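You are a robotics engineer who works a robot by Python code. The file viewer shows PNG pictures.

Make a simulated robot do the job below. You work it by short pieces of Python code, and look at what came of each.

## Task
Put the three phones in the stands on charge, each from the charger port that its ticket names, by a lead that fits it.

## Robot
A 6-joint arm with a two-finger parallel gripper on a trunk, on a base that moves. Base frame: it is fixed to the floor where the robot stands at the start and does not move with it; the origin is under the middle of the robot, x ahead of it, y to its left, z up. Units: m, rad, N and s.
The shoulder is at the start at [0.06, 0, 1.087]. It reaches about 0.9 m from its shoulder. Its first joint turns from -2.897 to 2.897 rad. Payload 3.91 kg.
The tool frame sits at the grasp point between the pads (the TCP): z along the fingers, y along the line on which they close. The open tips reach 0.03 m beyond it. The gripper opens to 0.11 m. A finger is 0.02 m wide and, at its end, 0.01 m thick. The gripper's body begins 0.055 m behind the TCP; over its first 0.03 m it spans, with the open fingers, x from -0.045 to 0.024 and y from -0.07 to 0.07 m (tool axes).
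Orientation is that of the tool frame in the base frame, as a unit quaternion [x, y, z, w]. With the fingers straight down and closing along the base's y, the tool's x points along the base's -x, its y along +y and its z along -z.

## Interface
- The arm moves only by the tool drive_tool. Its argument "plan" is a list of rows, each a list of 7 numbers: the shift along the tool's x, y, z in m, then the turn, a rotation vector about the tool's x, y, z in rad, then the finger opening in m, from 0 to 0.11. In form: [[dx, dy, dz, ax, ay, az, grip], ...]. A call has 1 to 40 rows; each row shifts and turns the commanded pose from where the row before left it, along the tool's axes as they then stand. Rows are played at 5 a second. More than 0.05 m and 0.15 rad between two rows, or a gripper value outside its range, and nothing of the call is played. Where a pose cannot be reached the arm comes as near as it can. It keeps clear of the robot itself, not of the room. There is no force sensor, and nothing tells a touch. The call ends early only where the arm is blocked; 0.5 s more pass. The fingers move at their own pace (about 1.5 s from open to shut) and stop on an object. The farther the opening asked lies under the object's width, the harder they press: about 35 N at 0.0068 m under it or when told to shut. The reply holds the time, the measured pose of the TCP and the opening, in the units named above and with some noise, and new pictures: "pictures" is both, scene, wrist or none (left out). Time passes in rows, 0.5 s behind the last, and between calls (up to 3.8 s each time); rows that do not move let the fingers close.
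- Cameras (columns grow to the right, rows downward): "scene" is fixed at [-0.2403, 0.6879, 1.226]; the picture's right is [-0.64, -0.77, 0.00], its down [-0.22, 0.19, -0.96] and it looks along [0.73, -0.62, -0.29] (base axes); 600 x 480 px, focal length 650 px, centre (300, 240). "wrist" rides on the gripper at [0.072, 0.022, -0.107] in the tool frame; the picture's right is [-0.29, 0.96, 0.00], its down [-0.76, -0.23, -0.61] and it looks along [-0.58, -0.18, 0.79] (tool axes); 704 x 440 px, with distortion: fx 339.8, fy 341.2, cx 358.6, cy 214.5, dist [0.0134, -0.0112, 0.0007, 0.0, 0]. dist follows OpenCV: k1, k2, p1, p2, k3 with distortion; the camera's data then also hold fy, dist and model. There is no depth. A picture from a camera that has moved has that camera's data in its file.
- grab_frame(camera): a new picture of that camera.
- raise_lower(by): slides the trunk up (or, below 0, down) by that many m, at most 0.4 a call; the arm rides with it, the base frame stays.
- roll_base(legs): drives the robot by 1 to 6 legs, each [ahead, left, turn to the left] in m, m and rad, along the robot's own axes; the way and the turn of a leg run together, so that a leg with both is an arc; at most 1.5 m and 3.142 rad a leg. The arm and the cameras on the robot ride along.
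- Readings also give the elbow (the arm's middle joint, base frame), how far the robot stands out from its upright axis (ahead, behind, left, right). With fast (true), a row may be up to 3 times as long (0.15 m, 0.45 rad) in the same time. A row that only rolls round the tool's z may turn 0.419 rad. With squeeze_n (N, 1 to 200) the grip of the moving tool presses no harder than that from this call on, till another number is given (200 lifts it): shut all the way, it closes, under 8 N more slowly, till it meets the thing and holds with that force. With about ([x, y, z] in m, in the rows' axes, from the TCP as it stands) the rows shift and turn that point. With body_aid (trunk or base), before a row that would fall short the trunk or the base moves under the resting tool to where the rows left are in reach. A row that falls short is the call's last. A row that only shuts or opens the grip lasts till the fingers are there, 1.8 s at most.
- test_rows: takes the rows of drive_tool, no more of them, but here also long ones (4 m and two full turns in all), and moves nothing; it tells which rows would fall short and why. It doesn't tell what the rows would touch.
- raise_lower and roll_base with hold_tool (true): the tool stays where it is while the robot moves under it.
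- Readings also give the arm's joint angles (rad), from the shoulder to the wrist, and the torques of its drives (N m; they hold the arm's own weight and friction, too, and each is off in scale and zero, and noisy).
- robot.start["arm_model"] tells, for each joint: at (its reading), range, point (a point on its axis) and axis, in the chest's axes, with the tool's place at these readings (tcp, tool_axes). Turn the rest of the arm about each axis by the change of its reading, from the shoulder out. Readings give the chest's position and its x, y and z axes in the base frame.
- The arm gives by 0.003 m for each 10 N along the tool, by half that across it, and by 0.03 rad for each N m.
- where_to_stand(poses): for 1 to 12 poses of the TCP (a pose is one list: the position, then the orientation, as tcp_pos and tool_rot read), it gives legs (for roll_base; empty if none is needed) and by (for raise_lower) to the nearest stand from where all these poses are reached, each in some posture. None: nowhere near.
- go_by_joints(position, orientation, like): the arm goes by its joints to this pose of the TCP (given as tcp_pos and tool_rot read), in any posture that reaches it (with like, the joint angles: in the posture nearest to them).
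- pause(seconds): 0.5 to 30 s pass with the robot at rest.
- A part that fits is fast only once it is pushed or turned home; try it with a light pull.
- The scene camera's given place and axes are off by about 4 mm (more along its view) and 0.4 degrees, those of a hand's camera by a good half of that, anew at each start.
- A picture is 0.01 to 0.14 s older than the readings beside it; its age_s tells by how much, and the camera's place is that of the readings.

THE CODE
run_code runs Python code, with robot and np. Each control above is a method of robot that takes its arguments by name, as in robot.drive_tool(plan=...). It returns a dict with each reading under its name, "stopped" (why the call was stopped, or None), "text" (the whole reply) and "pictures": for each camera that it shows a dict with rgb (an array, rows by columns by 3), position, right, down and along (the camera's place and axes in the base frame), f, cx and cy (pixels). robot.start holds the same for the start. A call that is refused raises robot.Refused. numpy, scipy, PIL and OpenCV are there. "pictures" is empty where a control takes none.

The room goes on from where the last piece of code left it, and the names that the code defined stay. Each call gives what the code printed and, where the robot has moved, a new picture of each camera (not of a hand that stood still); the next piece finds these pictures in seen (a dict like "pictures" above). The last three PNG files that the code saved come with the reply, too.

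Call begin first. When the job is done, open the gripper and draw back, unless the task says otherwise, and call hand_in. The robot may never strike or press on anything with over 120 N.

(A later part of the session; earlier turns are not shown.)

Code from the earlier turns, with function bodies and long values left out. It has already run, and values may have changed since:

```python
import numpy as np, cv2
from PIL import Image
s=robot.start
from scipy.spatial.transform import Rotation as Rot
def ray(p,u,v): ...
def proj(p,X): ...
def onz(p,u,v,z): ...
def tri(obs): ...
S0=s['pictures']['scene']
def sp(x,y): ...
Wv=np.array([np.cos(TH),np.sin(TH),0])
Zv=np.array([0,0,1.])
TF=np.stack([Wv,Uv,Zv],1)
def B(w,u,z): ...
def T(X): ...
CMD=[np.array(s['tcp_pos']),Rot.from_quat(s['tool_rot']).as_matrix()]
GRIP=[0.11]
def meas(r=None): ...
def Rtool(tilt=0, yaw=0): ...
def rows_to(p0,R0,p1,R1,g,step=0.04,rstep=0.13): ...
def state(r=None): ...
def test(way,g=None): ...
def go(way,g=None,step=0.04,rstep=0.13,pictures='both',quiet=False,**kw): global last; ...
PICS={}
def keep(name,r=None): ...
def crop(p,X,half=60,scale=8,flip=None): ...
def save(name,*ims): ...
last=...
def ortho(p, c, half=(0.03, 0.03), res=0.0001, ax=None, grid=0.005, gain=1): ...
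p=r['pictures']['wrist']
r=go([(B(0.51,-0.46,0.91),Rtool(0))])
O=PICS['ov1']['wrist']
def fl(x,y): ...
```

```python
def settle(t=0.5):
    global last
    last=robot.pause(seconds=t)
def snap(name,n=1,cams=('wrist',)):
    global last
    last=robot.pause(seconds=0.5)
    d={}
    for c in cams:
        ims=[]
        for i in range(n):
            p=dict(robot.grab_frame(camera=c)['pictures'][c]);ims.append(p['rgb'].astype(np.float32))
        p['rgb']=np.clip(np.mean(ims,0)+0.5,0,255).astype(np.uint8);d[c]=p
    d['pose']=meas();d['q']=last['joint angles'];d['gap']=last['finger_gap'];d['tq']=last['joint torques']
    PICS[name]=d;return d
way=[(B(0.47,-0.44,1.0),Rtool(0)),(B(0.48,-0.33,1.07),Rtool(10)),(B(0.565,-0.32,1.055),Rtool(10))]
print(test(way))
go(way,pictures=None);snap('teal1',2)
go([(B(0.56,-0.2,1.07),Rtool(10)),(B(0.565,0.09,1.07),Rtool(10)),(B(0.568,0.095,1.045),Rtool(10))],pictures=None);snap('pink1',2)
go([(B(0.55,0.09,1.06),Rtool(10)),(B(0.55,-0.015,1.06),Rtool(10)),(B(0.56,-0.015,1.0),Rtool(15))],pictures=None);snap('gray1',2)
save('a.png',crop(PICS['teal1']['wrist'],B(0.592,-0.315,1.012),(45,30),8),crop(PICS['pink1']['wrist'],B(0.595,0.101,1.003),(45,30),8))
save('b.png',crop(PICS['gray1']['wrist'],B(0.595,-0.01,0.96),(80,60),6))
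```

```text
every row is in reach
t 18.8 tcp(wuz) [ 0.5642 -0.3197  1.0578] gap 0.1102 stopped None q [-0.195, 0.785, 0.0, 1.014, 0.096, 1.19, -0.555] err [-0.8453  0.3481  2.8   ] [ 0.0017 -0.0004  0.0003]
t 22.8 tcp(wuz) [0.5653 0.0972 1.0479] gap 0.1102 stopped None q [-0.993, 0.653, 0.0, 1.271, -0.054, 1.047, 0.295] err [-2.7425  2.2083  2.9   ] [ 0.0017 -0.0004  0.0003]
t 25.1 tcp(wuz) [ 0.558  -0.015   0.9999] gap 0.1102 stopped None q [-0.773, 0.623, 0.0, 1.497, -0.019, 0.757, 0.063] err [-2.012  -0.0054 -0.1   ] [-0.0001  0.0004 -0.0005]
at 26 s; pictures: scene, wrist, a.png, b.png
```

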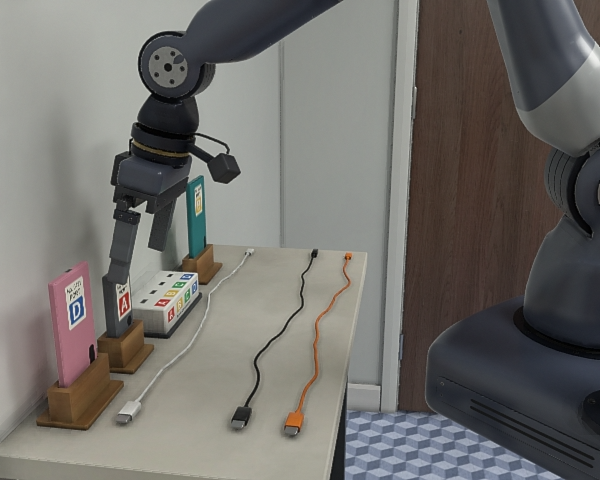

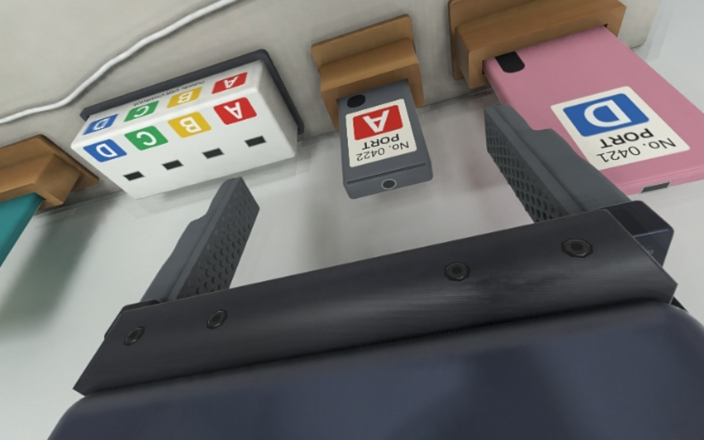

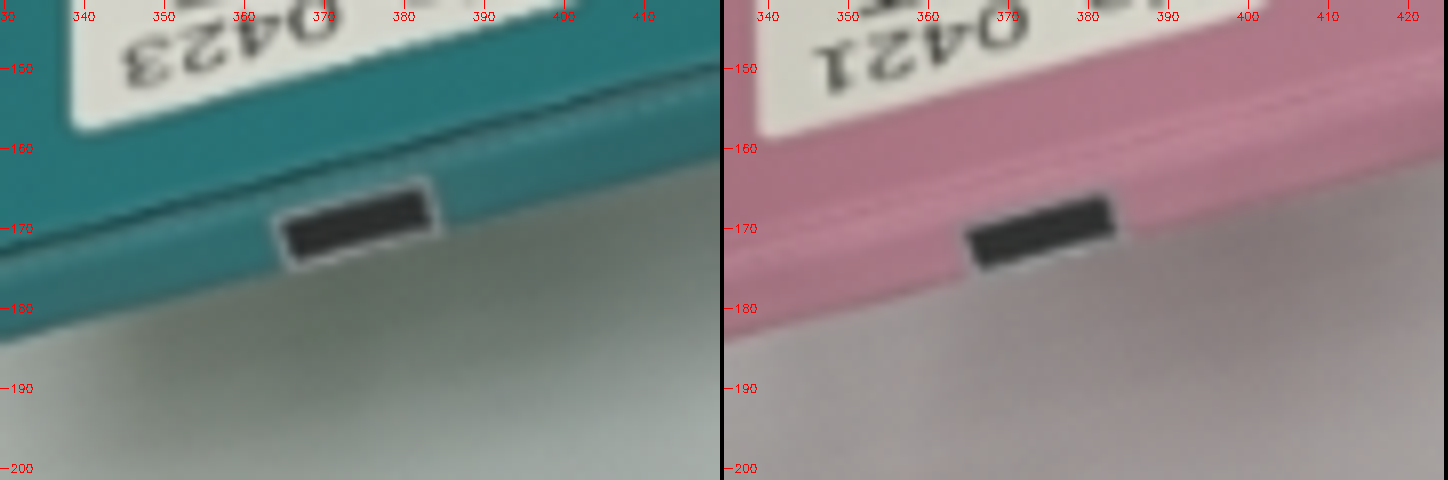

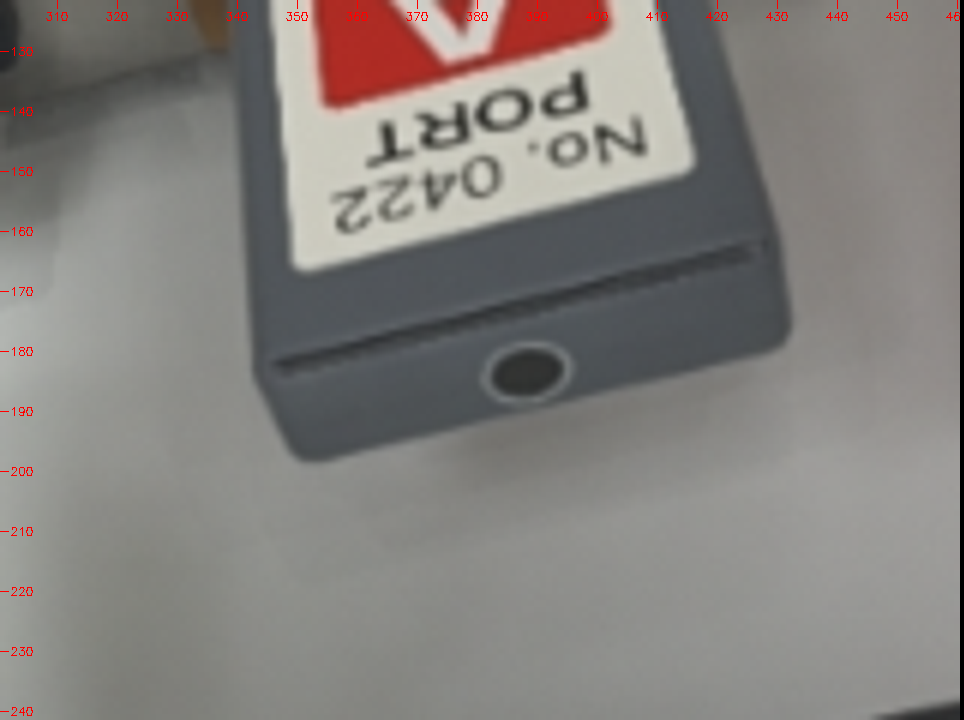

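```python
def boxpts(x,y,z,d=0.008):
    ax=[np.linspace(a,b,max(2,int(np.ceil((b-a)/d))+1)) for a,b in (x,y,z)]
    G=np.stack(np.meshgrid(*ax,indexing='ij'),-1)
    m=np.zeros(G.shape[:3],bool);m[[0,-1]]=True;m[:,[0,-1]]=True;m[:,:,[0,-1]]=True
    return G[m]
def gparts(g):
    return dict(fing=np.concatenate([boxpts((-.01,.01),(g/2,g/2+.01),(0.01,.03),.004),boxpts((-.01,.01),(-g/2-.01,-g/2),(0.01,.03),.004),boxpts((-.011,.011),(g/2,g/2+.016),(-.055,.01),.005),boxpts((-.011,.011),(-g/2-.016,-g/2),(-.055,.01),.005)]),
      body=np.concatenate([boxpts((-.045,.024),(-.072,.072),(-.085,-.055)),boxpts((-.055,.04),(-.078,.078),(-.15,-.085))]),
      cam=boxpts((.06,.105),(0,.048),(-.145,-.095)),wrist=boxpts((-.05,.05),(-.055,.055),(-.26,-.15),.012))
OBS=dict(table=((0.315,0.64),(-0.485,0.2),(0.0,0.85)),wall=((0.634,1),(-2,2),(0,3)),
 pink=((0.588,0.603),(0.062,0.140),(0.85,1.006)),teal=((0.586,0.601),(-0.354,-0.277),(0.85,1.016)),gray=((0.586,0.604),(-0.033,0.017),(0.85,0.962)),
 pinkS=((0.575,0.615),(0.052,0.148),(0.85,0.89)),tealS=((0.575,0.615),(-0.363,-0.268),(0.85,0.89)),grayS=((0.575,0.615),(-0.042,0.027),(0.85,0.89)),
 pinkB=((0.562,0.625),(0.052,0.148),(0.85,0.857)),tealB=((0.562,0.625),(-0.363,-0.268),(0.85,0.857)),grayB=((0.562,0.625),(-0.042,0.027),(0.85,0.857)),
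 charger=((0.558,0.625),(-0.222,-0.068),(0.85,0.893)))
def clear(p,R,g):
    out={}
    for n,pts in gparts(g).items():
        X=(pts@R.T+p)@TF;best=(9,'')
        for on,b in OBS.items():
            lo=np.array([a[0] for a in b]);hi=np.array([a[1] for a in b])
            q=np.maximum(lo-X,X-hi);d=(np.linalg.norm(np.maximum(q,0),axis=1)+np.minimum(q.max(1),0)).min()
            if d<best[0]:best=(d,on)
        out[n]=best
    return out
def check(way,g=None,verbose=True,start=None):
    g=GRIP[0] if g is None else g
    p0,R0=start or CMD;worst=9
    for p1,R1 in way:
        if R1 is None:R1=R0
        rv=Rot.from_matrix(R0.T@R1).as_rotvec();n=int(max(2,np.linalg.norm(p1-p0)/0.015,np.linalg.norm(rv)/0.1))
        best={}
        for i in range(1,n+1):
            c=clear(p0+(p1-p0)*i/n,R0@Rot.from_rotvec(rv*i/n).as_matrix(),g)
            for k,v in c.items():
                if k not in best or v[0]<best[k][0]:best[k]=v
        if verbose: print(T(p1),{k:(round(float(v[0])*1000),v[1]) for k,v in best.items()})
        worst=min(worst,min(v[0] for v in best.values()));p0,R0=p1,R1
    return worst
def look(target,R,off=(0.0,0,0.06)):
    return (B(*target)-R@np.array(off),R)
def Rroll(a): return Rot.from_rotvec(Wv*np.radians(a)).as_matrix()
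tg=(0.59,-0.145,0.892)
views=[look(tg,Rtool(20),(-0.01,0,0.085)),look(tg,Rtool(45),(0.01,0,0.075)),look(tg,Rtool(35,30),(0.0,0,0.1)),look(tg,Rtool(35,-30),(0.0,0,0.1)),
 look(tg,Rroll(20)@Rtool(20),(0.0,0,0.1)),look(tg,Rroll(-20)@Rtool(20),(0.0,0,0.1)),look(tg,Rtool(0),(-0.05,0,0.1)),look(tg,Rtool(55),(0.03,0,0.10)),look(tg,Rtool(30),(-0.03,0,0.2)),look(tg,Rtool(30),(-0.01,0.06,0.14)),look(tg,Rtool(30),(0.0,-0.08,0.14))]
pre=[(B(0.52,-0.03,1.02),Rtool(15))]
check(pre+views)
print(test(pre+views))
```

```text
[ 0.52 -0.03  1.02] {'fing': (29, 'pink'), 'body': (56, 'wall'), 'cam': (150, 'pink'), 'wrist': (78, 'wall')}
[ 0.5515 -0.145   0.9685] {'fing': (28, 'gray'), 'body': (59, 'wall'), 'cam': (158, 'gray'), 'wrist': (87, 'wall')}
[ 0.544  -0.145   0.9521] {'fing': (31, 'charger'), 'body': (66, 'teal'), 'cam': (95, 'table'), 'wrist': (106, 'wall')}
[ 0.5403 -0.1737  0.9739] {'fing': (35, 'charger'), 'body': (43, 'teal'), 'cam': (104, 'table'), 'wrist': (105, 'wall')}
[ 0.5403 -0.1163  0.9739] {'fing': (24, 'gray'), 'body': (50, 'teal'), 'cam': (124, 'gray'), 'wrist': (105, 'wall')}
[ 0.5558 -0.1771  0.9803] {'fing': (30, 'gray'), 'body': (12, 'teal'), 'cam': (132, 'gray'), 'wrist': (83, 'wall')}
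[ 0.5558 -0.1129  0.9803] {'fing': (22, 'gray'), 'body': (29, 'teal'), 'cam': (137, 'gray'), 'wrist': (83, 'wall')}
[ 0.54  -0.145  0.992] {'fing': (30, 'gray'), 'body': (39, 'wall'), 'cam': (145, 'gray'), 'wrist': (44, 'wall')}
[ 0.5253 -0.145   0.9739] {'fing': (56, 'gray'), 'body': (50, 'wall'), 'cam': (92, 'table'), 'wrist': (62, 'wall')}
[ 0.464  -0.145   1.0502] {'fing': (64, 'gray'), 'body': (112, 'teal'), 'cam': (115, 'table'), 'wrist': (193, 'table')}
[ 0.5113 -0.205   1.0082] {'fing': (51, 'teal'), 'body': (89, 'teal'), 'cam': (188, 'table'), 'wrist': (154, 'wall')}
[ 0.52   -0.065   1.0132] {'fing': (52, 'gray'), 'body': (90, 'teal'), 'cam': (189, 'table'), 'wrist': (146, 'wall')}
every row is in reach
at 26 s; pictures: scene, wrist
```

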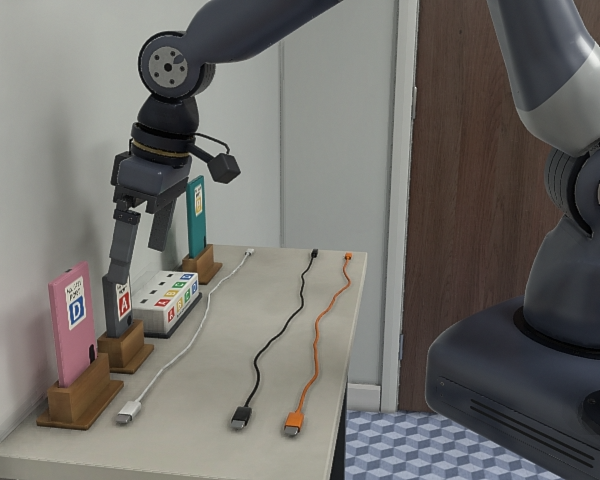

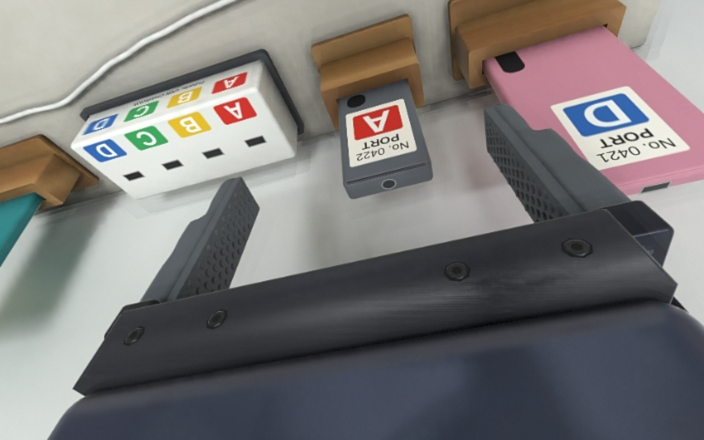

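```python
views[4]=look(tg,Rroll(15)@Rtool(30),(0.0,0,0.11))
print(check(pre+views,verbose=False))
go(pre,pictures=None)
for i,v in enumerate(views):
    go(v,pictures=None,quiet=True);snap('cal%d'%i,2);state()
ims=[PICS['cal%d'%i]['wrist']['rgb'][:300] for i in range(11)]+[np.zeros((300,704,3),np.uint8)]
Image.fromarray(np.concatenate([np.concatenate(ims[i*3:i*3+3],1) for i in range(4)],0)).save('a.png')
```

```text
0.02230556059719537
t 26.4 tcp(wuz) [ 0.5178 -0.0288  1.0213] gap 0.1102 stopped None q [-0.744, 0.497, 0.0, 1.625, -0.007, 0.754, 0.024] err [-2.2177  1.199   1.3   ] [-0.0016 -0.0023 -0.0029]
t 28.7 tcp(wuz) [ 0.5502 -0.1434  0.9699] gap 0.1102 stopped None q [-0.485, 0.656, 0.0, 1.576, 0.147, 0.574, -0.346] err [-1.3248  1.592   1.4463] [0.0021 0.0019 0.0005]
t 30.9 tcp(wuz) [ 0.5421 -0.1435  0.954 ] gap 0.1102 stopped None q [-0.435, 0.661, 0.0, 1.874, 2.224, 0.253, -2.447] err [-1.903   1.4952  1.8959] [ 0.0027  0.0036 -0.0011]
t 32.9 tcp(wuz) [ 0.5388 -0.1711  0.9733] gap 0.1102 stopped None q [-0.267, 0.675, 0.0, 1.628, 0.881, 0.66, -1.642] err [-1.511   2.608  -0.6152] [0.005  0.0017 0.0011]
t 35.8 tcp(wuz) [ 0.5383 -0.1153  0.9754] gap 0.1102 stopped None q [-0.677, 0.593, 0.0, 1.775, -0.906, 0.342, 1.278] err [-2.068   0.9799  1.4848] [-0.0002  0.0007 -0.0044]
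t 37.9 tcp(wuz) [ 0.5333 -0.1674  0.9865] gap 0.1102 stopped None q [-0.295, 0.621, 0.0, 1.662, 0.808, 0.606, -0.972] err [-1.7365  2.2649  2.4832] [ 0.0005 -0.0015  0.0045]
t 39.8 tcp(wuz) [ 0.554  -0.1108  0.9817] gap 0.1102 stopped None q [-0.705, 0.639, 0.0, 1.604, -0.579, 0.6, 0.356] err [-1.82    2.0788  1.3978] [-0.0055 -0.0015 -0.0002]
t 41.6 tcp(wuz) [ 0.5385 -0.1452  0.9945] gap 0.1102 stopped None q [-0.511, 0.721, 0.0, 1.326, 0.002, 1.091, -0.215] err [-1.509  -0.2285  2.5   ] [ 0.0007 -0.0019 -0.003 ]
t 44.6 tcp(wuz) [ 0.5243 -0.1435  0.9762] gap 0.1102 stopped None q [-0.393, 0.616, 0.0, 2.004, 2.531, 0.485, -2.779] err [-1.012   1.4743  2.2678] [-0.0074  0.0045 -0.0008]
t 47.0 tcp(wuz) [ 0.4629 -0.1454  1.0528] gap 0.1102 stopped None q [-0.394, 0.284, 0.0, 1.887, 0.347, 0.499, -0.59] err [-1.125  -0.3696  2.5949] [0.     0.0044 0.004 ]
t 48.6 tcp(wuz) [ 0.5117 -0.2037  1.0132] gap 0.1102 stopped None q [-0.293, 0.51, 0.0, 1.719, 0.471, 0.478, -0.799] err [0.3184 1.3496 4.9564] [-0.0036  0.0009  0.0023]
t 50.4 tcp(wuz) [ 0.5192 -0.0627  1.0142] gap 0.1102 stopped None q [-0.653, 0.447, 0.0, 1.81, 0.103, 0.367, -0.152] err [-0.8082  2.349   0.9564] [-0.0054  0.0047  0.0009]
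at 50 s; pictures: scene, wrist
```

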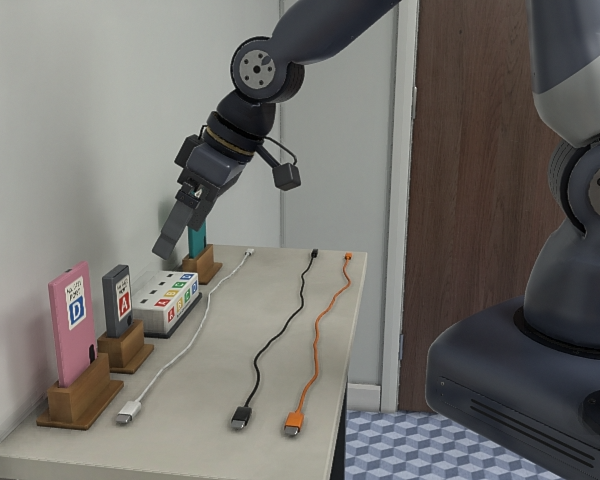

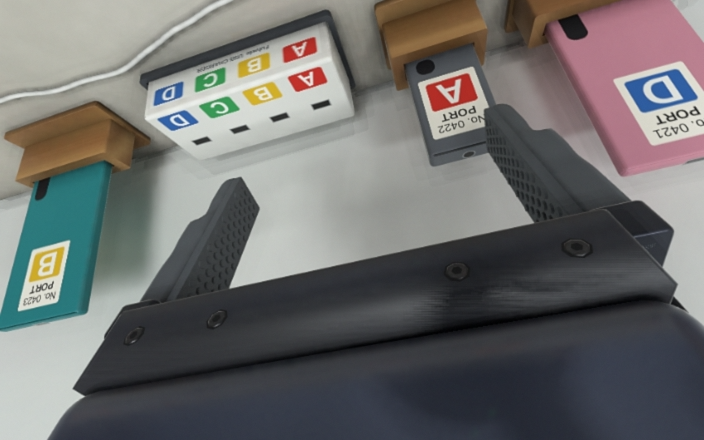

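```python
names=['cal%d'%i for i in range(11)]+['gray1']
ims=[ortho(PICS[n]['wrist'],(0.59,-0.145,0.892),(0.08,0.035),0.00025,grid=0.01) for n in names]
Image.fromarray(np.concatenate([np.concatenate(ims[i*3:i*3+3],1) for i in range(4)],0)).save('a.png')
for n in names:
    p=PICS[n]['wrist'];P,R=PICS[n]['pose']
    print(R.T@(p['position']-P),R.T@p['right'],R.T@p['along'])
```

```text
[ 0.0726  0.0221 -0.1089] [-0.289   0.9573 -0.002 ] [-0.5824 -0.1742  0.794 ]
[ 0.0714  0.0216 -0.1066] [-0.2901  0.957  -0.0019] [-0.5817 -0.1748  0.7944]
[ 0.0705  0.0221 -0.1085] [-0.2896  0.9571 -0.0011] [-0.5841 -0.1759  0.7924]
[ 0.0704  0.0222 -0.1067] [-0.2918  0.9564 -0.0019] [-0.5822 -0.1762  0.7937]
[ 0.0713  0.0214 -0.1077] [-0.29    0.957   0.0001] [-0.5827 -0.1767  0.7933]
[ 0.0708  0.0203 -0.1087] [-0.2913  0.9566 -0.001 ] [-0.5817 -0.1762  0.7941]
[ 0.0736  0.0224 -0.1077] [-0.2887  0.9575 -0.0016] [-0.5829 -0.1744  0.7936]
[ 0.0719  0.0215 -0.1082] [-0.2904  0.957   0.002 ] [-0.5811 -0.178   0.7941]
[ 0.0711  0.0211 -0.107 ] [-0.2882  0.9575 -0.0025] [-0.5828 -0.1734  0.7939]
[ 0.0717  0.0208 -0.1062] [-0.2923  0.9563  0.0002] [-0.5798 -0.1774  0.7951]
[ 0.0728  0.0208 -0.1078] [-0.2921  0.9564  0.001 ] [-0.5833 -0.1789  0.7923]
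[ 0.0722  0.0218 -0.1086] [-0.2898  0.9571 -0.0007] [-0.5825 -0.1758  0.7936]
at 50 s; pictures: a.png
```

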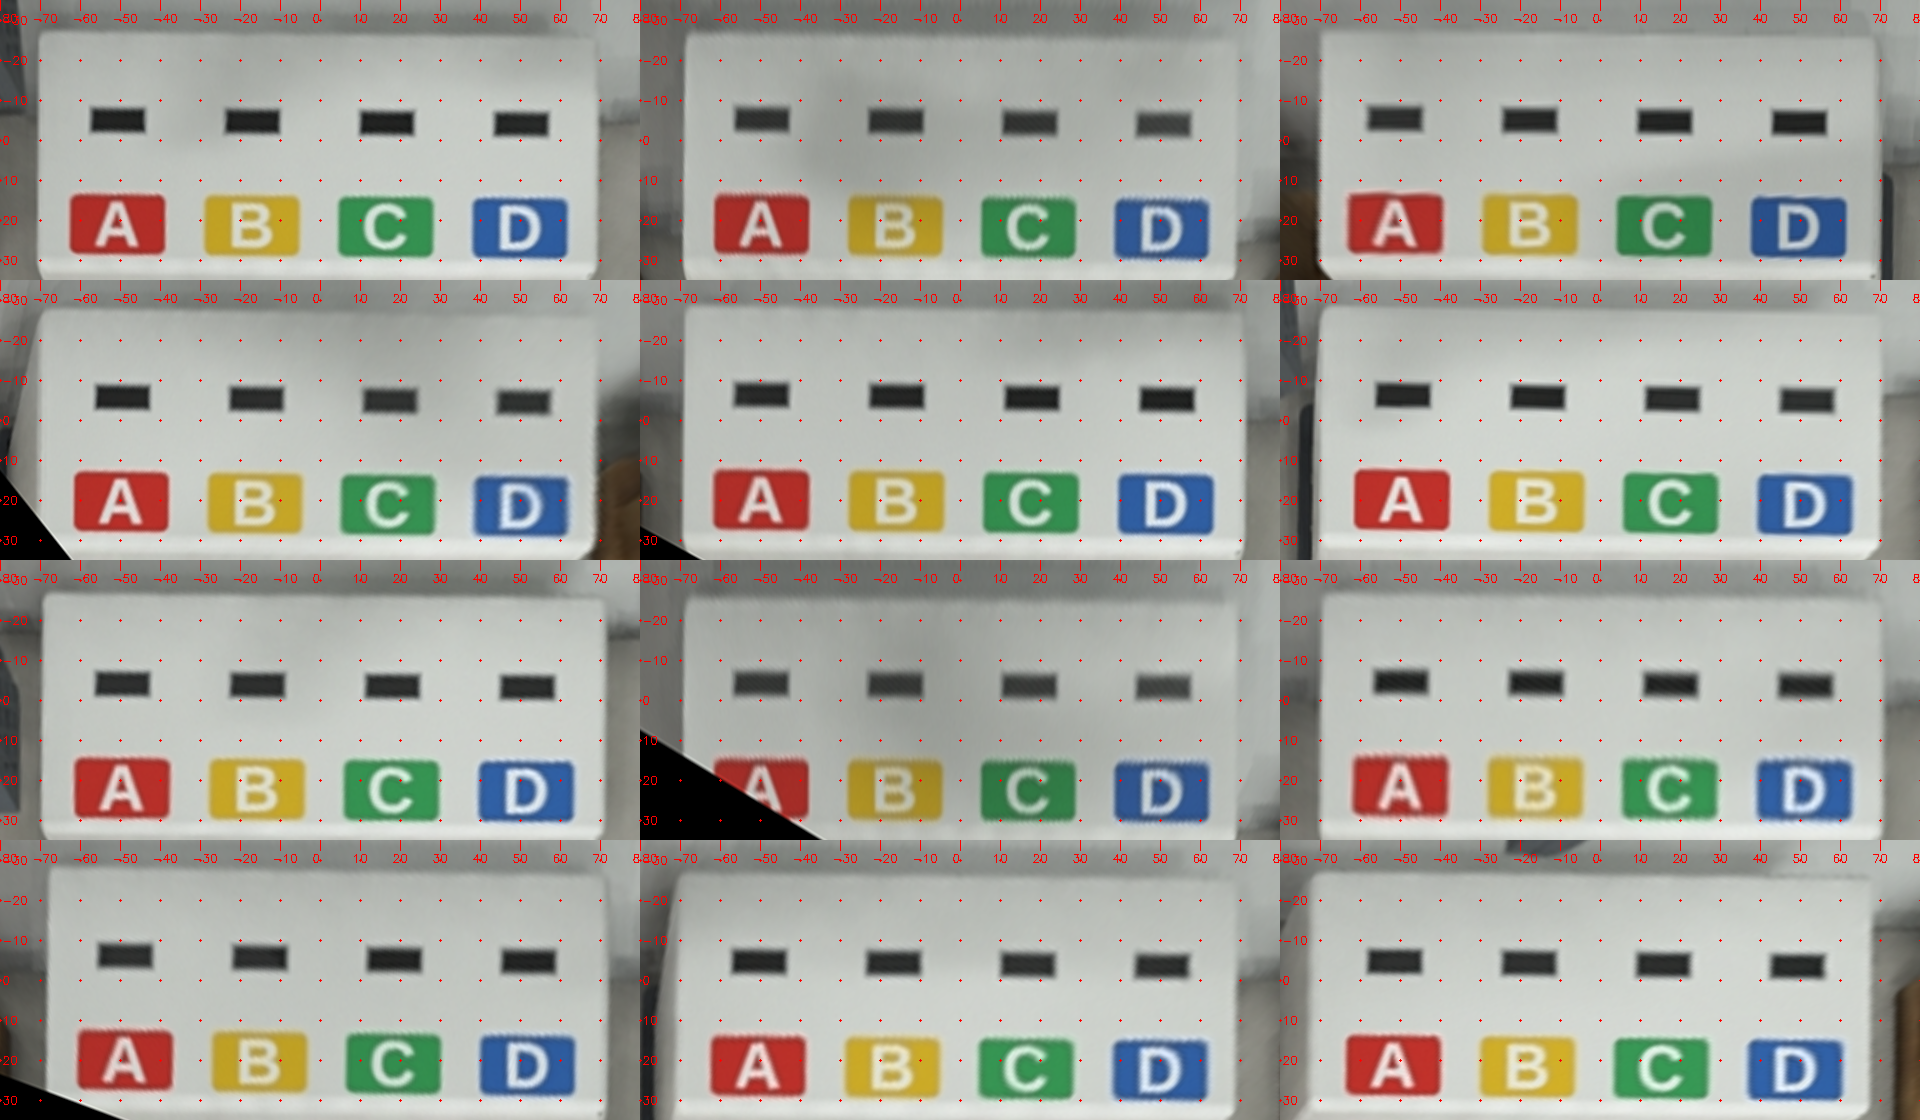

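```python
from scipy.optimize import least_squares
from scipy import ndimage as ndi
def patch(p,c,half,res,ax=None):
    return ortho(p,c,half,res,ax,grid=0)
def blob(p,c,half,kind,ax=None,res=0.0001):
    ex,ey=(np.array([0,-1.,0]),np.array([-1.,0,0])) if ax is None else ax
    a=patch(p,c,half,res,ax).astype(float)
    if (a.max(2)==0).any(): return None
    if kind=='dark': f=-a.mean(2)
    else:
        f=(a.max(2)-a.min(2))
    b=np.concatenate([f[0],f[-1],f[:,0],f[:,-1]]);lo=np.median(b);hi=np.percentile(f,95)
    m=ndi.binary_fill_holes(f>(lo+hi)/2);L,n=ndi.label(m)
    if n==0: return None
    k=np.argmax(ndi.sum(m,L,range(1,n+1)))+1;m=L==k
    if m[0].any() or m[-1].any() or m[:,0].any() or m[:,-1].any(): return None
    y,x=ndi.center_of_mass(m)
    X=np.array(c)+(x-a.shape[1]//2)*res*ex+(y-a.shape[0]//2)*res*ey
    return proj(p,B(*X)),m.sum()*res*res*1e6,X
FR=(np.array([0,-1.,0]),np.array([0,0,-1.]))
feats={}
for i,n in enumerate('ABCD'):
    u=-0.095-0.0337*i
    feats['s'+n]=((0.5947,u,0.892),(0.011,0.007),'dark',None)
    feats['t'+n]=((0.5688,u,0.892),(0.015,0.011),'col',None)
    feats['f'+n]=((0.5585,u,0.876),(0.015,0.0105),'col',FR)
obs=[]
for n in names:
    for fn,(c,h,k,ax) in feats.items():
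        o=blob(PICS[n]['wrist'],c,h,k,ax)
        if o is not None: obs.append((n,fn,o[0],o[1]))
for fn in feats: print(fn,[round(o[3]) for o in obs if o[1]==fn])
cmds={('cal%d'%i):v for i,v in enumerate(views)};cmds['gray1']=(B(0.56,-0.015,1.0),Rtool(15))
def camRT(p): return np.array(p['position']),np.stack([p['right'],p['down'],p['along']],1)
tC=np.mean([PICS[n]['pose'][1].T@(PICS[n]['wrist']['position']-PICS[n]['pose'][0]) for n in names],0)
RC=Rot.from_matrix([PICS[n]['pose'][1].T@camRT(PICS[n]['wrist'])[1] for n in names]).mean().as_matrix()
def toolfromcam(p):
    c,Rc=camRT(p);Rc=Rot.from_matrix(Rc).as_matrix();R=Rc@RC.T;return c-R@tC,R
def mkcam(p,P,R,x):
    q=dict(p);Rc=R@RC@Rot.from_rotvec(x[3:6]).as_matrix()
    q['position']=P+R@(tC+x[:3]);q['right'],q['down'],q['along']=Rc.T;return q
fk=list(feats)
def ba(src):
    x0=np.concatenate([np.zeros(6)]+[B(*feats[f][0]) for f in fk])
    def res(x):
        cams={n:mkcam(PICS[n]['wrist'],*src[n],x) for n in names}
        return np.concatenate([proj(cams[n],x[6+3*fk.index(f):9+3*fk.index(f)])-uv for n,f,uv,_ in obs]+[x[:3]/0.003*0.5,x[3:6]/0.005*0.5])
    so=least_squares(res,x0,x_scale=0.001,loss='soft_l1');return so
for nm,src in dict(cam={n:toolfromcam(PICS[n]['wrist']) for n in names},tcp={n:PICS[n]['pose'] for n in names},cmd=cmds).items():
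    so=ba(src);print(nm,'rms',np.sqrt(np.mean(so.fun[:-6]**2)),so.x[:3]*1000,np.degrees(so.x[3:6]),T(so.x[6:9]))
for n in names:
    P,R=toolfromcam(PICS[n]['wrist']);print(n,T(P-cmds[n][0])*1000,T(PICS[n]['pose'][0]-cmds[n][0])*1000,Rot.from_matrix(cmds[n][1].T@R).as_rotvec())
```

```text
sA [77, 77, 78, 77, 78, 79, 78, 77, 74, 78, 77, 78]
tA [344, 268, 269, 345, 347, 344, 260, 337, 340]
fA [337, 336, 334, 122, 336, 121]
sB [77, 78, 77, 77, 78, 76, 79, 78, 75, 78, 76, 78]
tB [343, 219, 341, 339, 343, 345, 343, 216, 114, 227, 334, 339]
fB [122, 344, 340, 334, 337, 120, 116, 118, 115]
sC [76, 78, 76, 78, 77, 79, 77, 77, 74, 76, 76, 77]
tC [341, 263, 275, 272, 340, 339, 341, 155, 147, 271, 272, 336]
fC [152, 343, 338, 153, 157, 152, 148, 152, 152]
sD [77, 77, 77, 76, 77, 78, 78, 77, 75, 76, 75, 76]
tD [336, 116, 338, 222, 338, 335, 337, 112, 108, 222, 218, 333]
fD [113, 342, 339, 113, 221, 113, 344, 111, 113, 112]
cam rms 2.611242813395288 [ 2.1865 -2.5256 -3.5046] [0.1286 0.7276 0.0123] [ 0.5944 -0.0944  0.8918]
tcp rms 2.6430172249751545 [ 1.4239 -2.057  -2.043 ] [ 0.403   0.2561 -0.3347] [ 0.5944 -0.0959  0.8895]
cmd rms 2.458198744004806 [ 2.6474  0.5683 -0.9804] [-0.3923 -0.1135  0.7852] [ 0.5973 -0.0959  0.8899]
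cal0 [-2.5777  2.4306  2.2662] [-1.3248  1.592   1.4463] [ 0.0008  0.002  -0.0008]
cal1 [-0.9181  1.7716  1.2271] [-1.903   1.4952  1.8959] [ 0.0013  0.0043 -0.0013]
cal2 [-1.2198  3.4275  1.0201] [-1.511   2.608  -0.6152] [ 0.0054 -0.0005  0.0005]
cal3 [-0.3402  0.7115  1.3452] [-2.068   0.9799  1.4848] [-0.0012  0.0003 -0.0027]
cal4 [-1.3846  1.9693  2.7163] [-1.7365  2.2649  2.4832] [ 0.0016 -0.0019  0.0042]
cal5 [-1.3293  1.3151  2.8656] [-1.82    2.0788  1.3978] [-0.0059 -0.001   0.0009]
cal6 [-3.3294  0.8934  2.4445] [-1.509  -0.2285  2.5   ] [-0.0001 -0.0022 -0.0047]
cal7 [-1.5936  1.1834  2.2101] [-1.012   1.4743  2.2678] [-0.0049  0.0058 -0.0007]
cal8 [-0.191  -0.4878  2.3175] [-1.125  -0.3696  2.5949] [-0.0017  0.0042  0.0019]
cal9 [0.8846 0.4937 3.3004] [0.3184 1.3496 4.9564] [-0.0034  0.0035  0.0044]
cal10 [-1.7944  1.2683  0.68  ] [-0.8082  2.349   0.9564] [-0.0031  0.0031  0.0027]
gray1 [-2.5895  0.3591  0.8914] [-1.8708  0.0037  0.2   ] [ 0.0001  0.0003 -0.001 ]
at 50 s; pictures: none, as the robot has not moved
```

```python
def blob(p,c,half,kind,ax=None,res=0.0001):
    ex,ey=(np.array([0,-1.,0]),np.array([-1.,0,0])) if ax is None else ax
    a=patch(p,c,half,res,ax).astype(float)
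    if (a.max(2)==0).any(): return None
    if kind=='dark': f=-a.mean(2)
    else: f=(a.max(2)-a.min(2))
    b=np.concatenate([f[0],f[-1],f[:,0],f[:,-1]]);lo=np.median(b);hi=np.percentile(f,95)
    m=f>(lo+hi)/2;L,n=ndi.label(m)
    if n==0: return None
    sz=ndi.sum(m,L,range(1,n+1));m=np.isin(L,1+np.where(sz>0.2*sz.max())[0])
    if m[0].any() or m[-1].any() or m[:,0].any() or m[:,-1].any(): return None
    h=cv2.convexHull(np.argwhere(m)[:,::-1].astype(np.int32));M=cv2.moments(h);x,y=M['m10']/M['m00'],M['m01']/M['m00']
    X=np.array(c)+(x-a.shape[1]//2)*res*ex+(y-a.shape[0]//2)*res*ey
    return proj(p,B(*X)),M['m00']*res*res*1e6,X
obs=[]
for n in names:
    for fn,(c,h,k,ax) in feats.items():
        o=blob(PICS[n]['wrist'],c,h,k,ax)
        if o is not None: obs.append((n,fn,o[0],o[1]))
for fn in feats: print(fn,[round(o[3]) for o in obs if o[1]==fn])
obs=[o for o in obs if o[1][0]=='s' or o[3]>320]
SRC=dict(cam={n:toolfromcam(PICS[n]['wrist']) for n in names},tcp={n:PICS[n]['pose'] for n in names},cmd=cmds)
SRC['avg']={n:((SRC['cam'][n][0]+SRC['tcp'][n][0])/2,Rot.from_matrix([SRC['cam'][n][1],SRC['tcp'][n][1]]).mean().as_matrix()) for n in names}
for nm,src in SRC.items():
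    so=ba(src);print(nm,'rms',np.sqrt(np.mean(so.fun[:-6]**2)),so.x[:3]*1000,np.degrees(so.x[3:6]),T(so.x[6:9]))
```

```text
sA [77, 78, 78, 78, 79, 79, 79, 77, 75, 79, 77, 78]
tA [344, 339, 339, 346, 347, 345, 338, 338, 341]
fA [341, 338, 338, 336, 339, 340]
sB [78, 78, 77, 78, 79, 76, 78, 79, 75, 79, 76, 78]
tB [344, 336, 345, 341, 345, 346, 345, 336, 339, 341, 339, 340]
fB [343, 344, 343, 338, 339, 341, 338, 342, 345]
sC [77, 79, 76, 79, 78, 78, 77, 78, 74, 76, 76, 76]
tC [342, 333, 341, 334, 343, 342, 345, 335, 329, 338, 337, 339]
fC [339, 343, 341, 333, 337, 339, 334, 334, 338]
sD [77, 78, 77, 76, 77, 78, 78, 78, 75, 76, 76, 77]
tD [337, 329, 340, 330, 341, 337, 337, 329, 328, 335, 332, 336]
fD [334, 343, 345, 329, 338, 337, 345, 332, 330, 334]
cam rms 0.737835686959952 [ 2.5014 -0.7291 -2.2827] [-0.1292  0.3428 -0.1551] [ 0.5947 -0.0947  0.8913]
tcp rms 1.0220140881076527 [ 2.4234 -0.6098 -0.6647] [-0.1332 -0.0784 -0.3924] [ 0.5947 -0.0965  0.8897]
cmd rms 0.7971133028603672 [ 2.9118  2.4462 -0.2335] [-0.6803 -0.4681  0.4545] [ 0.5975 -0.0961  0.8896]
avg rms 0.5785586788731776 [ 2.5276 -0.6146 -1.4976] [-0.0732  0.1368 -0.2971] [ 0.5945 -0.0954  0.8902]
at 50 s; pictures: none, as the robot has not moved
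```

```python
def ba2(extra=None):
    nf=len(fk);nv=len(names)
    x0=np.concatenate([np.zeros(6)]+[B(*feats[f][0]) for f in fk]+[np.zeros(6*nv)])
    def res(x):
        D=x[6+3*nf:].reshape(nv,6)
        cams={n:mkcam(PICS[n]['wrist'],SRC['avg'][n][0]+D[i,:3],SRC['avg'][n][1]@Rot.from_rotvec(D[i,3:]).as_matrix(),x) for i,n in enumerate(names)}
        r=[(proj(cams[n],x[6+3*fk.index(f):9+3*fk.index(f)])-uv)/0.15 for n,f,uv,_ in obs]+[x[:3]/0.0025,x[3:6]/0.005,(D[:,:3]/0.0005).ravel(),(D[:,3:]/0.001).ravel()]
        if extra: r.append(extra(x))
        return np.concatenate(r)
    so=least_squares(res,x0,x_scale=0.001);return so
so=ba2();cov=np.linalg.inv(so.jac.T@so.jac)
print('px rms',np.sqrt(np.mean(so.fun[:2*len(obs)]**2))*0.15,so.x[:3]*1000,np.degrees(so.x[3:6]),'sd',np.sqrt(np.diag(cov))[:9]*1000)
for i,f in enumerate(fk): print(f,T(so.x[6+3*i:9+3*i]))
XC=so.x[:6].copy()
def toolcam(p): return mkcam(p,np.zeros(3),np.eye(3),XC)
tc=toolcam(PICS['cal8']['wrist'])
g=0.1102
for sy in(-1,1):
    for sx in(1,-1): print(sy,sx,proj(tc,np.array([sx*0.01,sy*g/2,0.03])),proj(mkcam(tc,np.zeros(3),np.eye(3),np.zeros(6)),np.array([sx*0.01,sy*g/2,0.03])))
save('a.png',crop(tc,(243,200),(35,35),10),crop(tc,(500,135),(35,35),10))
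```

```text
px rms 0.038628134930082034 [ 1.3986 -0.178  -1.9943] [-0.0847  0.0635 -0.2399] sd [0.6255 0.7081 0.6983 1.5538 1.5934 1.9059 0.568  0.5682 0.6148]
sA [ 0.5952 -0.0952  0.8913]
tA [ 0.5691 -0.0951  0.8911]
fA [ 0.5579 -0.0951  0.8751]
sB [ 0.595  -0.1293  0.8915]
tB [ 0.5689 -0.1292  0.8911]
fB [ 0.5576 -0.1291  0.8751]
sC [ 0.5947 -0.1632  0.8915]
tC [ 0.5686 -0.1631  0.8912]
fC [ 0.5574 -0.1631  0.8752]
sD [ 0.5944 -0.1973  0.8917]
tD [ 0.5683 -0.1971  0.8913]
fD [ 0.5572 -0.1971  0.8753]
-1 1 [242.2757 172.3166] [239.5754 173.1319]
-1 -1 [261.4719 205.2312] [259.351  206.4161]
1 1 [480.0775 106.2946] [480.6548 104.9284]
1 -1 [483.5106 148.4211] [484.2935 147.7903]
at 50 s; pictures: a.png
```

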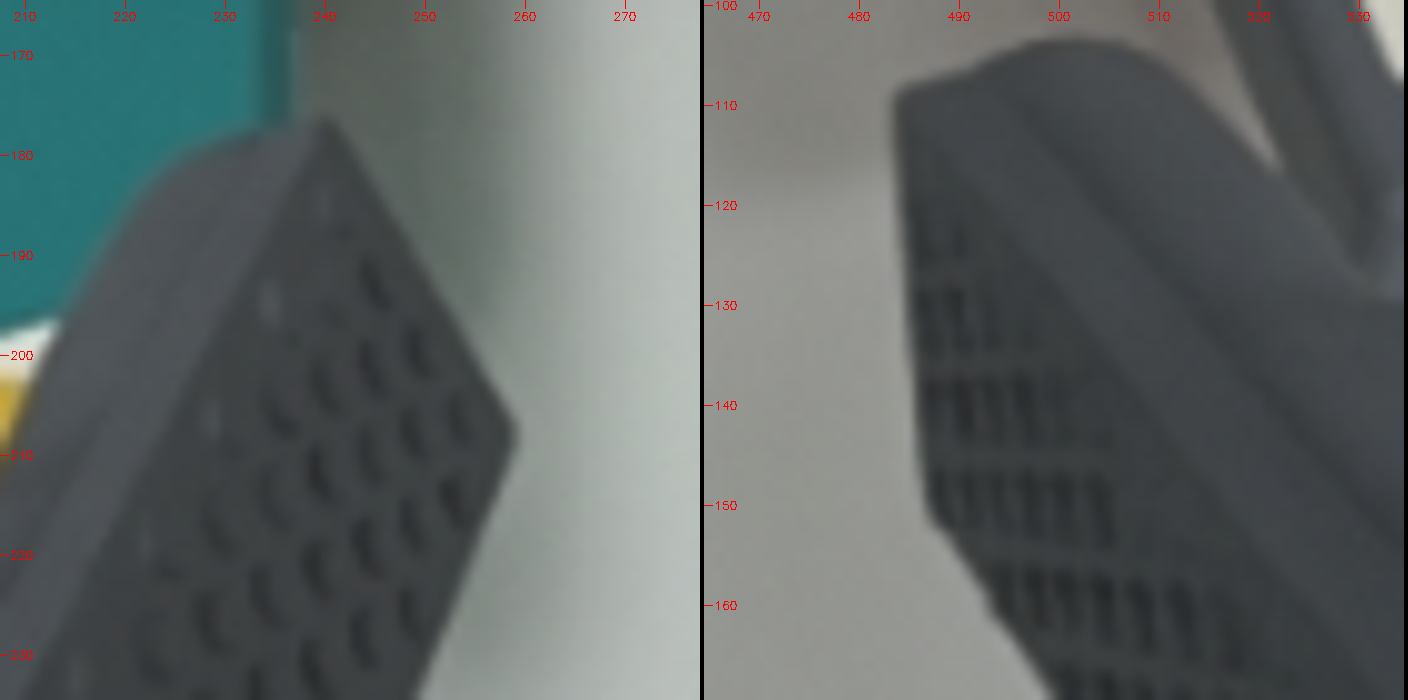

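```python
AM=s['arm_model']
def FK(q,chest):
    R=np.eye(3);t=np.zeros(3);pts=[]
    for i in range(7):
        a=np.array(AM['axis'][i]);p=np.array(AM['point'][i]);pts.append(R@p+t+chest)
        if i==2: continue
        Ri=Rot.from_rotvec(a/np.linalg.norm(a)*(q[i]-AM['at'][i])).as_matrix()
        t=t+R@(p-Ri@p);R=R@Ri
    return R@np.array(AM['tcp'])+t+chest,R@np.array(AM['tool_axes']).T,pts
def IK(p,R,q0,chest):
    idx=[0,1,3,4,5,6]
    def res(x):
        q=np.zeros(7);q[idx]=x;P,Rr,_=FK(q,chest)
        return np.concatenate([P-p,0.2*Rot.from_matrix(R.T@Rr).as_rotvec()])
    so=least_squares(res,np.array(q0)[idx]);q=np.zeros(7);q[idx]=so.x
    return q,np.linalg.norm(so.fun)
ch=np.array(last['chest position'])
print(FK(last['joint angles'],ch)[0],last['tcp_pos'])
ALPHA=40
def Rpick(pdir_deg,alpha=ALPHA):
    # pdir: heading of the plug in the table frame (0 = +w, 90 = +u)
    a=np.radians(alpha);h=np.radians(pdir_deg);p=B(np.cos(h),np.sin(h),0)
    z=p*np.cos(a)-Zv*np.sin(a);x=p*np.sin(a)+Zv*np.cos(a)
    return np.stack([x,np.cross(z,x),z],1)
poses=dict(pickA=(B(0.41,0.08,0.876),Rpick(90)),pickAo=(B(0.36,0.08,0.876),Rpick(90)),pickC=(B(0.41,-0.41,0.876),Rpick(-90)),rev=(B(0.535,0.13,0.876),Rpick(-90)),
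 insA=(B(0.574,-0.095,0.93),Rtool(40)),insD=(B(0.574,-0.197,0.93),Rtool(40)),pink=(B(0.574,0.1,1.04),Rtool(40)),teal=(B(0.574,-0.315,1.05),Rtool(40)),gray=(B(0.574,-0.01,1.0),Rtool(40)))
for dz in(0.06,0,-0.15,-0.25,-0.35):
    print('dz',dz)
    for n,(p,R) in poses.items():
        q0=[-0.5,0.6,0,1.6,0,0.8,0]
        if n.startswith('pickA'): q0=[-0.8,0.6,0,1.9,-1,0.8,-0.5]
        q,e=IK(p,R,q0,ch+[0,0,dz]);print('  ',n,np.round(q,2),round(e,4),'elbow',T(FK(q,ch+[0,0,dz])[2][3]))
```

```text
[0.4315 0.2933 1.0153] [0.4314, 0.2956, 1.0142]
dz 0.06
   pickA [-0.62  1.1   0.    1.79  1.27  0.92  0.32] 0.0 elbow [ 0.354  -0.0712  1.3404]
   pickAo [-0.6   1.08  0.    1.94  1.36  0.89  0.15] 0.0 elbow [ 0.3506 -0.0758  1.345 ]
   pickC [-0.19  1.14  0.    1.6  -1.72  0.73 -0.53] 0.0 elbow [ 0.3194 -0.2     1.3284]
   rev [-1.31  1.38  0.    0.89 -0.69  1.48 -0.69] 0.0 elbow [0.3374 0.1552 1.2473]
   insA [-0.58  0.9   0.    1.74 -0.43 -0.22  0.31] 0.0 elbow [ 0.3099 -0.0766  1.3968]
   insD [-0.34  0.93  0.    1.65 -1.16 -0.26  0.85] 0.0 elbow [ 0.3009 -0.1411  1.3882]
   pink [-1.06  0.67  0.    1.68 -1.04  0.25  1.28] 0.0 elbow [0.2347 0.0269 1.4528]
   teal [-0.11  0.77  0.    1.44  0.88  0.49 -1.31] 0.0 elbow [ 0.2349 -0.1713  1.4309]
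   gray [-0.8   0.72  0.    1.77  0.87 -0.06 -0.81] 0.0 elbow [ 0.2616 -0.0235  1.4416]
dz 0
   pickA [-0.62  0.92  0.    1.85  1.19  0.96  0.46] 0.0 elbow [ 0.3158 -0.0674  1.3316]
   pickAo [-0.6   0.89  0.    2.01  1.26  0.93  0.31] 0.0 elbow [ 0.3068 -0.0707  1.3408]
   pickC [-0.19  0.98  0.    1.66 -1.61  0.72 -0.69] 0.0 elbow [ 0.2915 -0.1837  1.316 ]
   rev [-1.31  1.25  0.    0.95 -0.69  1.53 -0.74] 0.0 elbow [0.3246 0.1466 1.231 ]
   insA [-0.58  0.75  0.    1.76 -1.   -0.11  0.89] 0.0 elbow [ 0.2685 -0.0708  1.3752]
   insD [-0.34  0.79  0.    1.67  1.47  0.24 -1.76] 0.0 elbow [ 0.2656 -0.127   1.3658]
   pink [-1.06  0.55  0.    1.64 -0.65  0.36  0.89] 0.0 elbow [0.199  0.0144 1.4146]
   teal [-0.11  0.67  0.    1.4   0.71  0.59 -1.11] 0.0 elbow [ 0.2107 -0.1545  1.3926]
   gray [-0.8   0.58  0.    1.75 -0.38  0.13  0.44] 0.0 elbow [ 0.2185 -0.0268  1.409 ]
dz -0.15
   pickA [-0.62  0.52  0.    1.85  0.99  1.15  0.86] 0.0 elbow [ 0.1979 -0.0554  1.2692]
   pickAo [-0.6   0.42  0.    2.01  1.    1.13  0.8 ] 0.0 elbow [ 0.1654 -0.054   1.2824]
   pickC [-0.19  0.62  0.    1.66 -1.23  0.78 -1.2 ] 0.0 elbow [ 0.2079 -0.1349  1.2507]
   rev [-1.31  0.99  0.    0.96 -0.7   1.72 -0.9 ] 0.0 elbow [0.2853 0.1204 1.1615]
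   insA [-0.58  0.43  0.    1.66  0.25  0.36 -0.34] 0.0 elbow [ 0.1689 -0.057   1.281 ]
   insD [-0.34  0.49  0.    1.57  0.54  0.47 -0.79] 0.0 elbow [ 0.1804 -0.0934  1.2728]
   pink [-1.06  0.35  0.    1.41 -0.32  0.74  0.51] 0.0 elbow [ 0.1364 -0.0077  1.29  ]
   teal [-0.11  0.51  0.    1.16  0.48  0.93 -0.79] 0.0 elbow [ 0.1699 -0.1262  1.2701]
   gray [-0.8   0.33  0.    1.57 -0.09  0.55  0.14] 0.0 elbow [ 0.1339 -0.0332  1.292 ]
dz -0.25
   pickA [-0.62  0.32  0.    1.75  0.9   1.33  1.12] 0.0 elbow [ 0.1296 -0.0484  1.193 ]
   pickAo [-0.6   0.19  0.    1.9   0.9   1.33  1.09] 0.0 elbow [ 0.0852 -0.0446  1.2008]
   pickC [-0.19  0.45  0.    1.56 -1.01  0.9  -1.53] 0.0 elbow [ 0.1588 -0.1062  1.1785]
   rev [-1.31  0.88  0.    0.85 -0.74  1.89 -1.04] 0.0 elbow [0.2633 0.1057 1.092 ]
   insA [-0.58  0.31  0.    1.5   0.15  0.65 -0.22] 0.0 elbow [ 0.1253 -0.051   1.1939]
   insD [-0.34  0.37  0.    1.41  0.36  0.73 -0.57] 0.0 elbow [ 0.1428 -0.0785  1.1876]
   pink [-1.06  0.31  0.    1.16 -0.25  1.02  0.4 ] 0.0 elbow [ 0.1241 -0.0121  1.1933]
   teal [-0.11  0.5   0.    0.88  0.41  1.19 -0.65] 0.0 elbow [ 0.1665 -0.1239  1.1719]
   gray [-0.8   0.26  0.    1.35 -0.06  0.84  0.1 ] 0.0 elbow [ 0.1083 -0.0351  1.1975]
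dz -0.35
   pickA [-0.62  0.2   0.    1.56  0.87  1.53  1.36] 0.0 elbow [ 0.0874 -0.0441  1.1005]
   pickAo [-0.6   0.06  0.    1.7   0.87  1.53  1.34] 0.0 elbow [ 0.0386 -0.0391  1.1029]
   pickC [-0.19  0.35  0.    1.38 -0.86  1.07 -1.8 ] 0.0 elbow [ 0.1276 -0.088   1.0903]
   rev [-1.31  0.84  0.    0.62 -0.82  2.08 -1.25] 0.0 elbow [0.2545 0.0998 1.0025]
   insA [-0.58  0.26  0.    1.26  0.11  0.94 -0.17] 0.0 elbow [ 0.1083 -0.0486  1.0974]
   insD [-0.34  0.33  0.    1.17  0.28  1.   -0.45] 0.0 elbow [ 0.1286 -0.0729  1.0918]
   pink [-1.06  0.36  0.    0.79 -0.22  1.32  0.32] 0.0 elbow [ 0.1409 -0.0061  1.0886]
   teal [-0.11  0.6   0.    0.41  0.38  1.53 -0.5 ] 0.0 elbow [ 0.195  -0.1437  1.0543]
   gray [-0.8   0.26  0.    1.04 -0.05  1.14  0.08] 0.0 elbow [ 0.1112 -0.0349  1.0969]
at 50 s; pictures: none, as the robot has not moved
```

```python
go((B(0.45,-0.1,1.05),Rtool(10)),pictures=None)
r=robot.raise_lower(by=-0.25,hold_tool=True);last=r;print(r['text']);state(r)
```

```text
t 52.2 tcp(wuz) [ 0.4479 -0.1005  1.0526] gap 0.1102 stopped None q [-0.559, 0.333, 0.0, 1.737, 0.035, 0.894, -0.183] err [-2.1244 -0.4954  2.6   ] [ 0.0013 -0.0048  0.0003]
time_s: 56.3
tcp_pos: [0.4015, 0.2223, 1.0524]
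tool_rot: [-0.351, 0.932, 0.031, 0.084]
finger_gap: 0.1102
joint angles: [-0.56, 0.187, 0.0, 1.141, 0.028, 1.639, -0.159]
joint torques: [-0.4, -10.01, 1.62, -7.91, 0.03, -0.12, 0.01]
elbow: [0.0937, 0.0215, 1.2034]
trunk travel left (down, up): [-0.277, 0.313]
robot x, y, heading: [-0.0017, -0.0001, -0.002]
stands out: [0.457, 0.296, 0.296, 0.296]
chest position: [0.0004, 0.0008, 0.8382]
chest axes: [[1.0, 0.0, -0.0003], [0.0, 1.0, -0.0008], [0.0003, 0.0008, 1.0]]
t 56.3 tcp(wuz) [ 0.4484 -0.098   1.0524] gap 0.1102 stopped None q [-0.56, 0.187, 0.0, 1.141, 0.028, 1.639, -0.159] err [-1.6491  2.0153  2.4   ] [ 0.0013 -0.0048  0.0003]
at 56 s; pictures: scene, wrist
```

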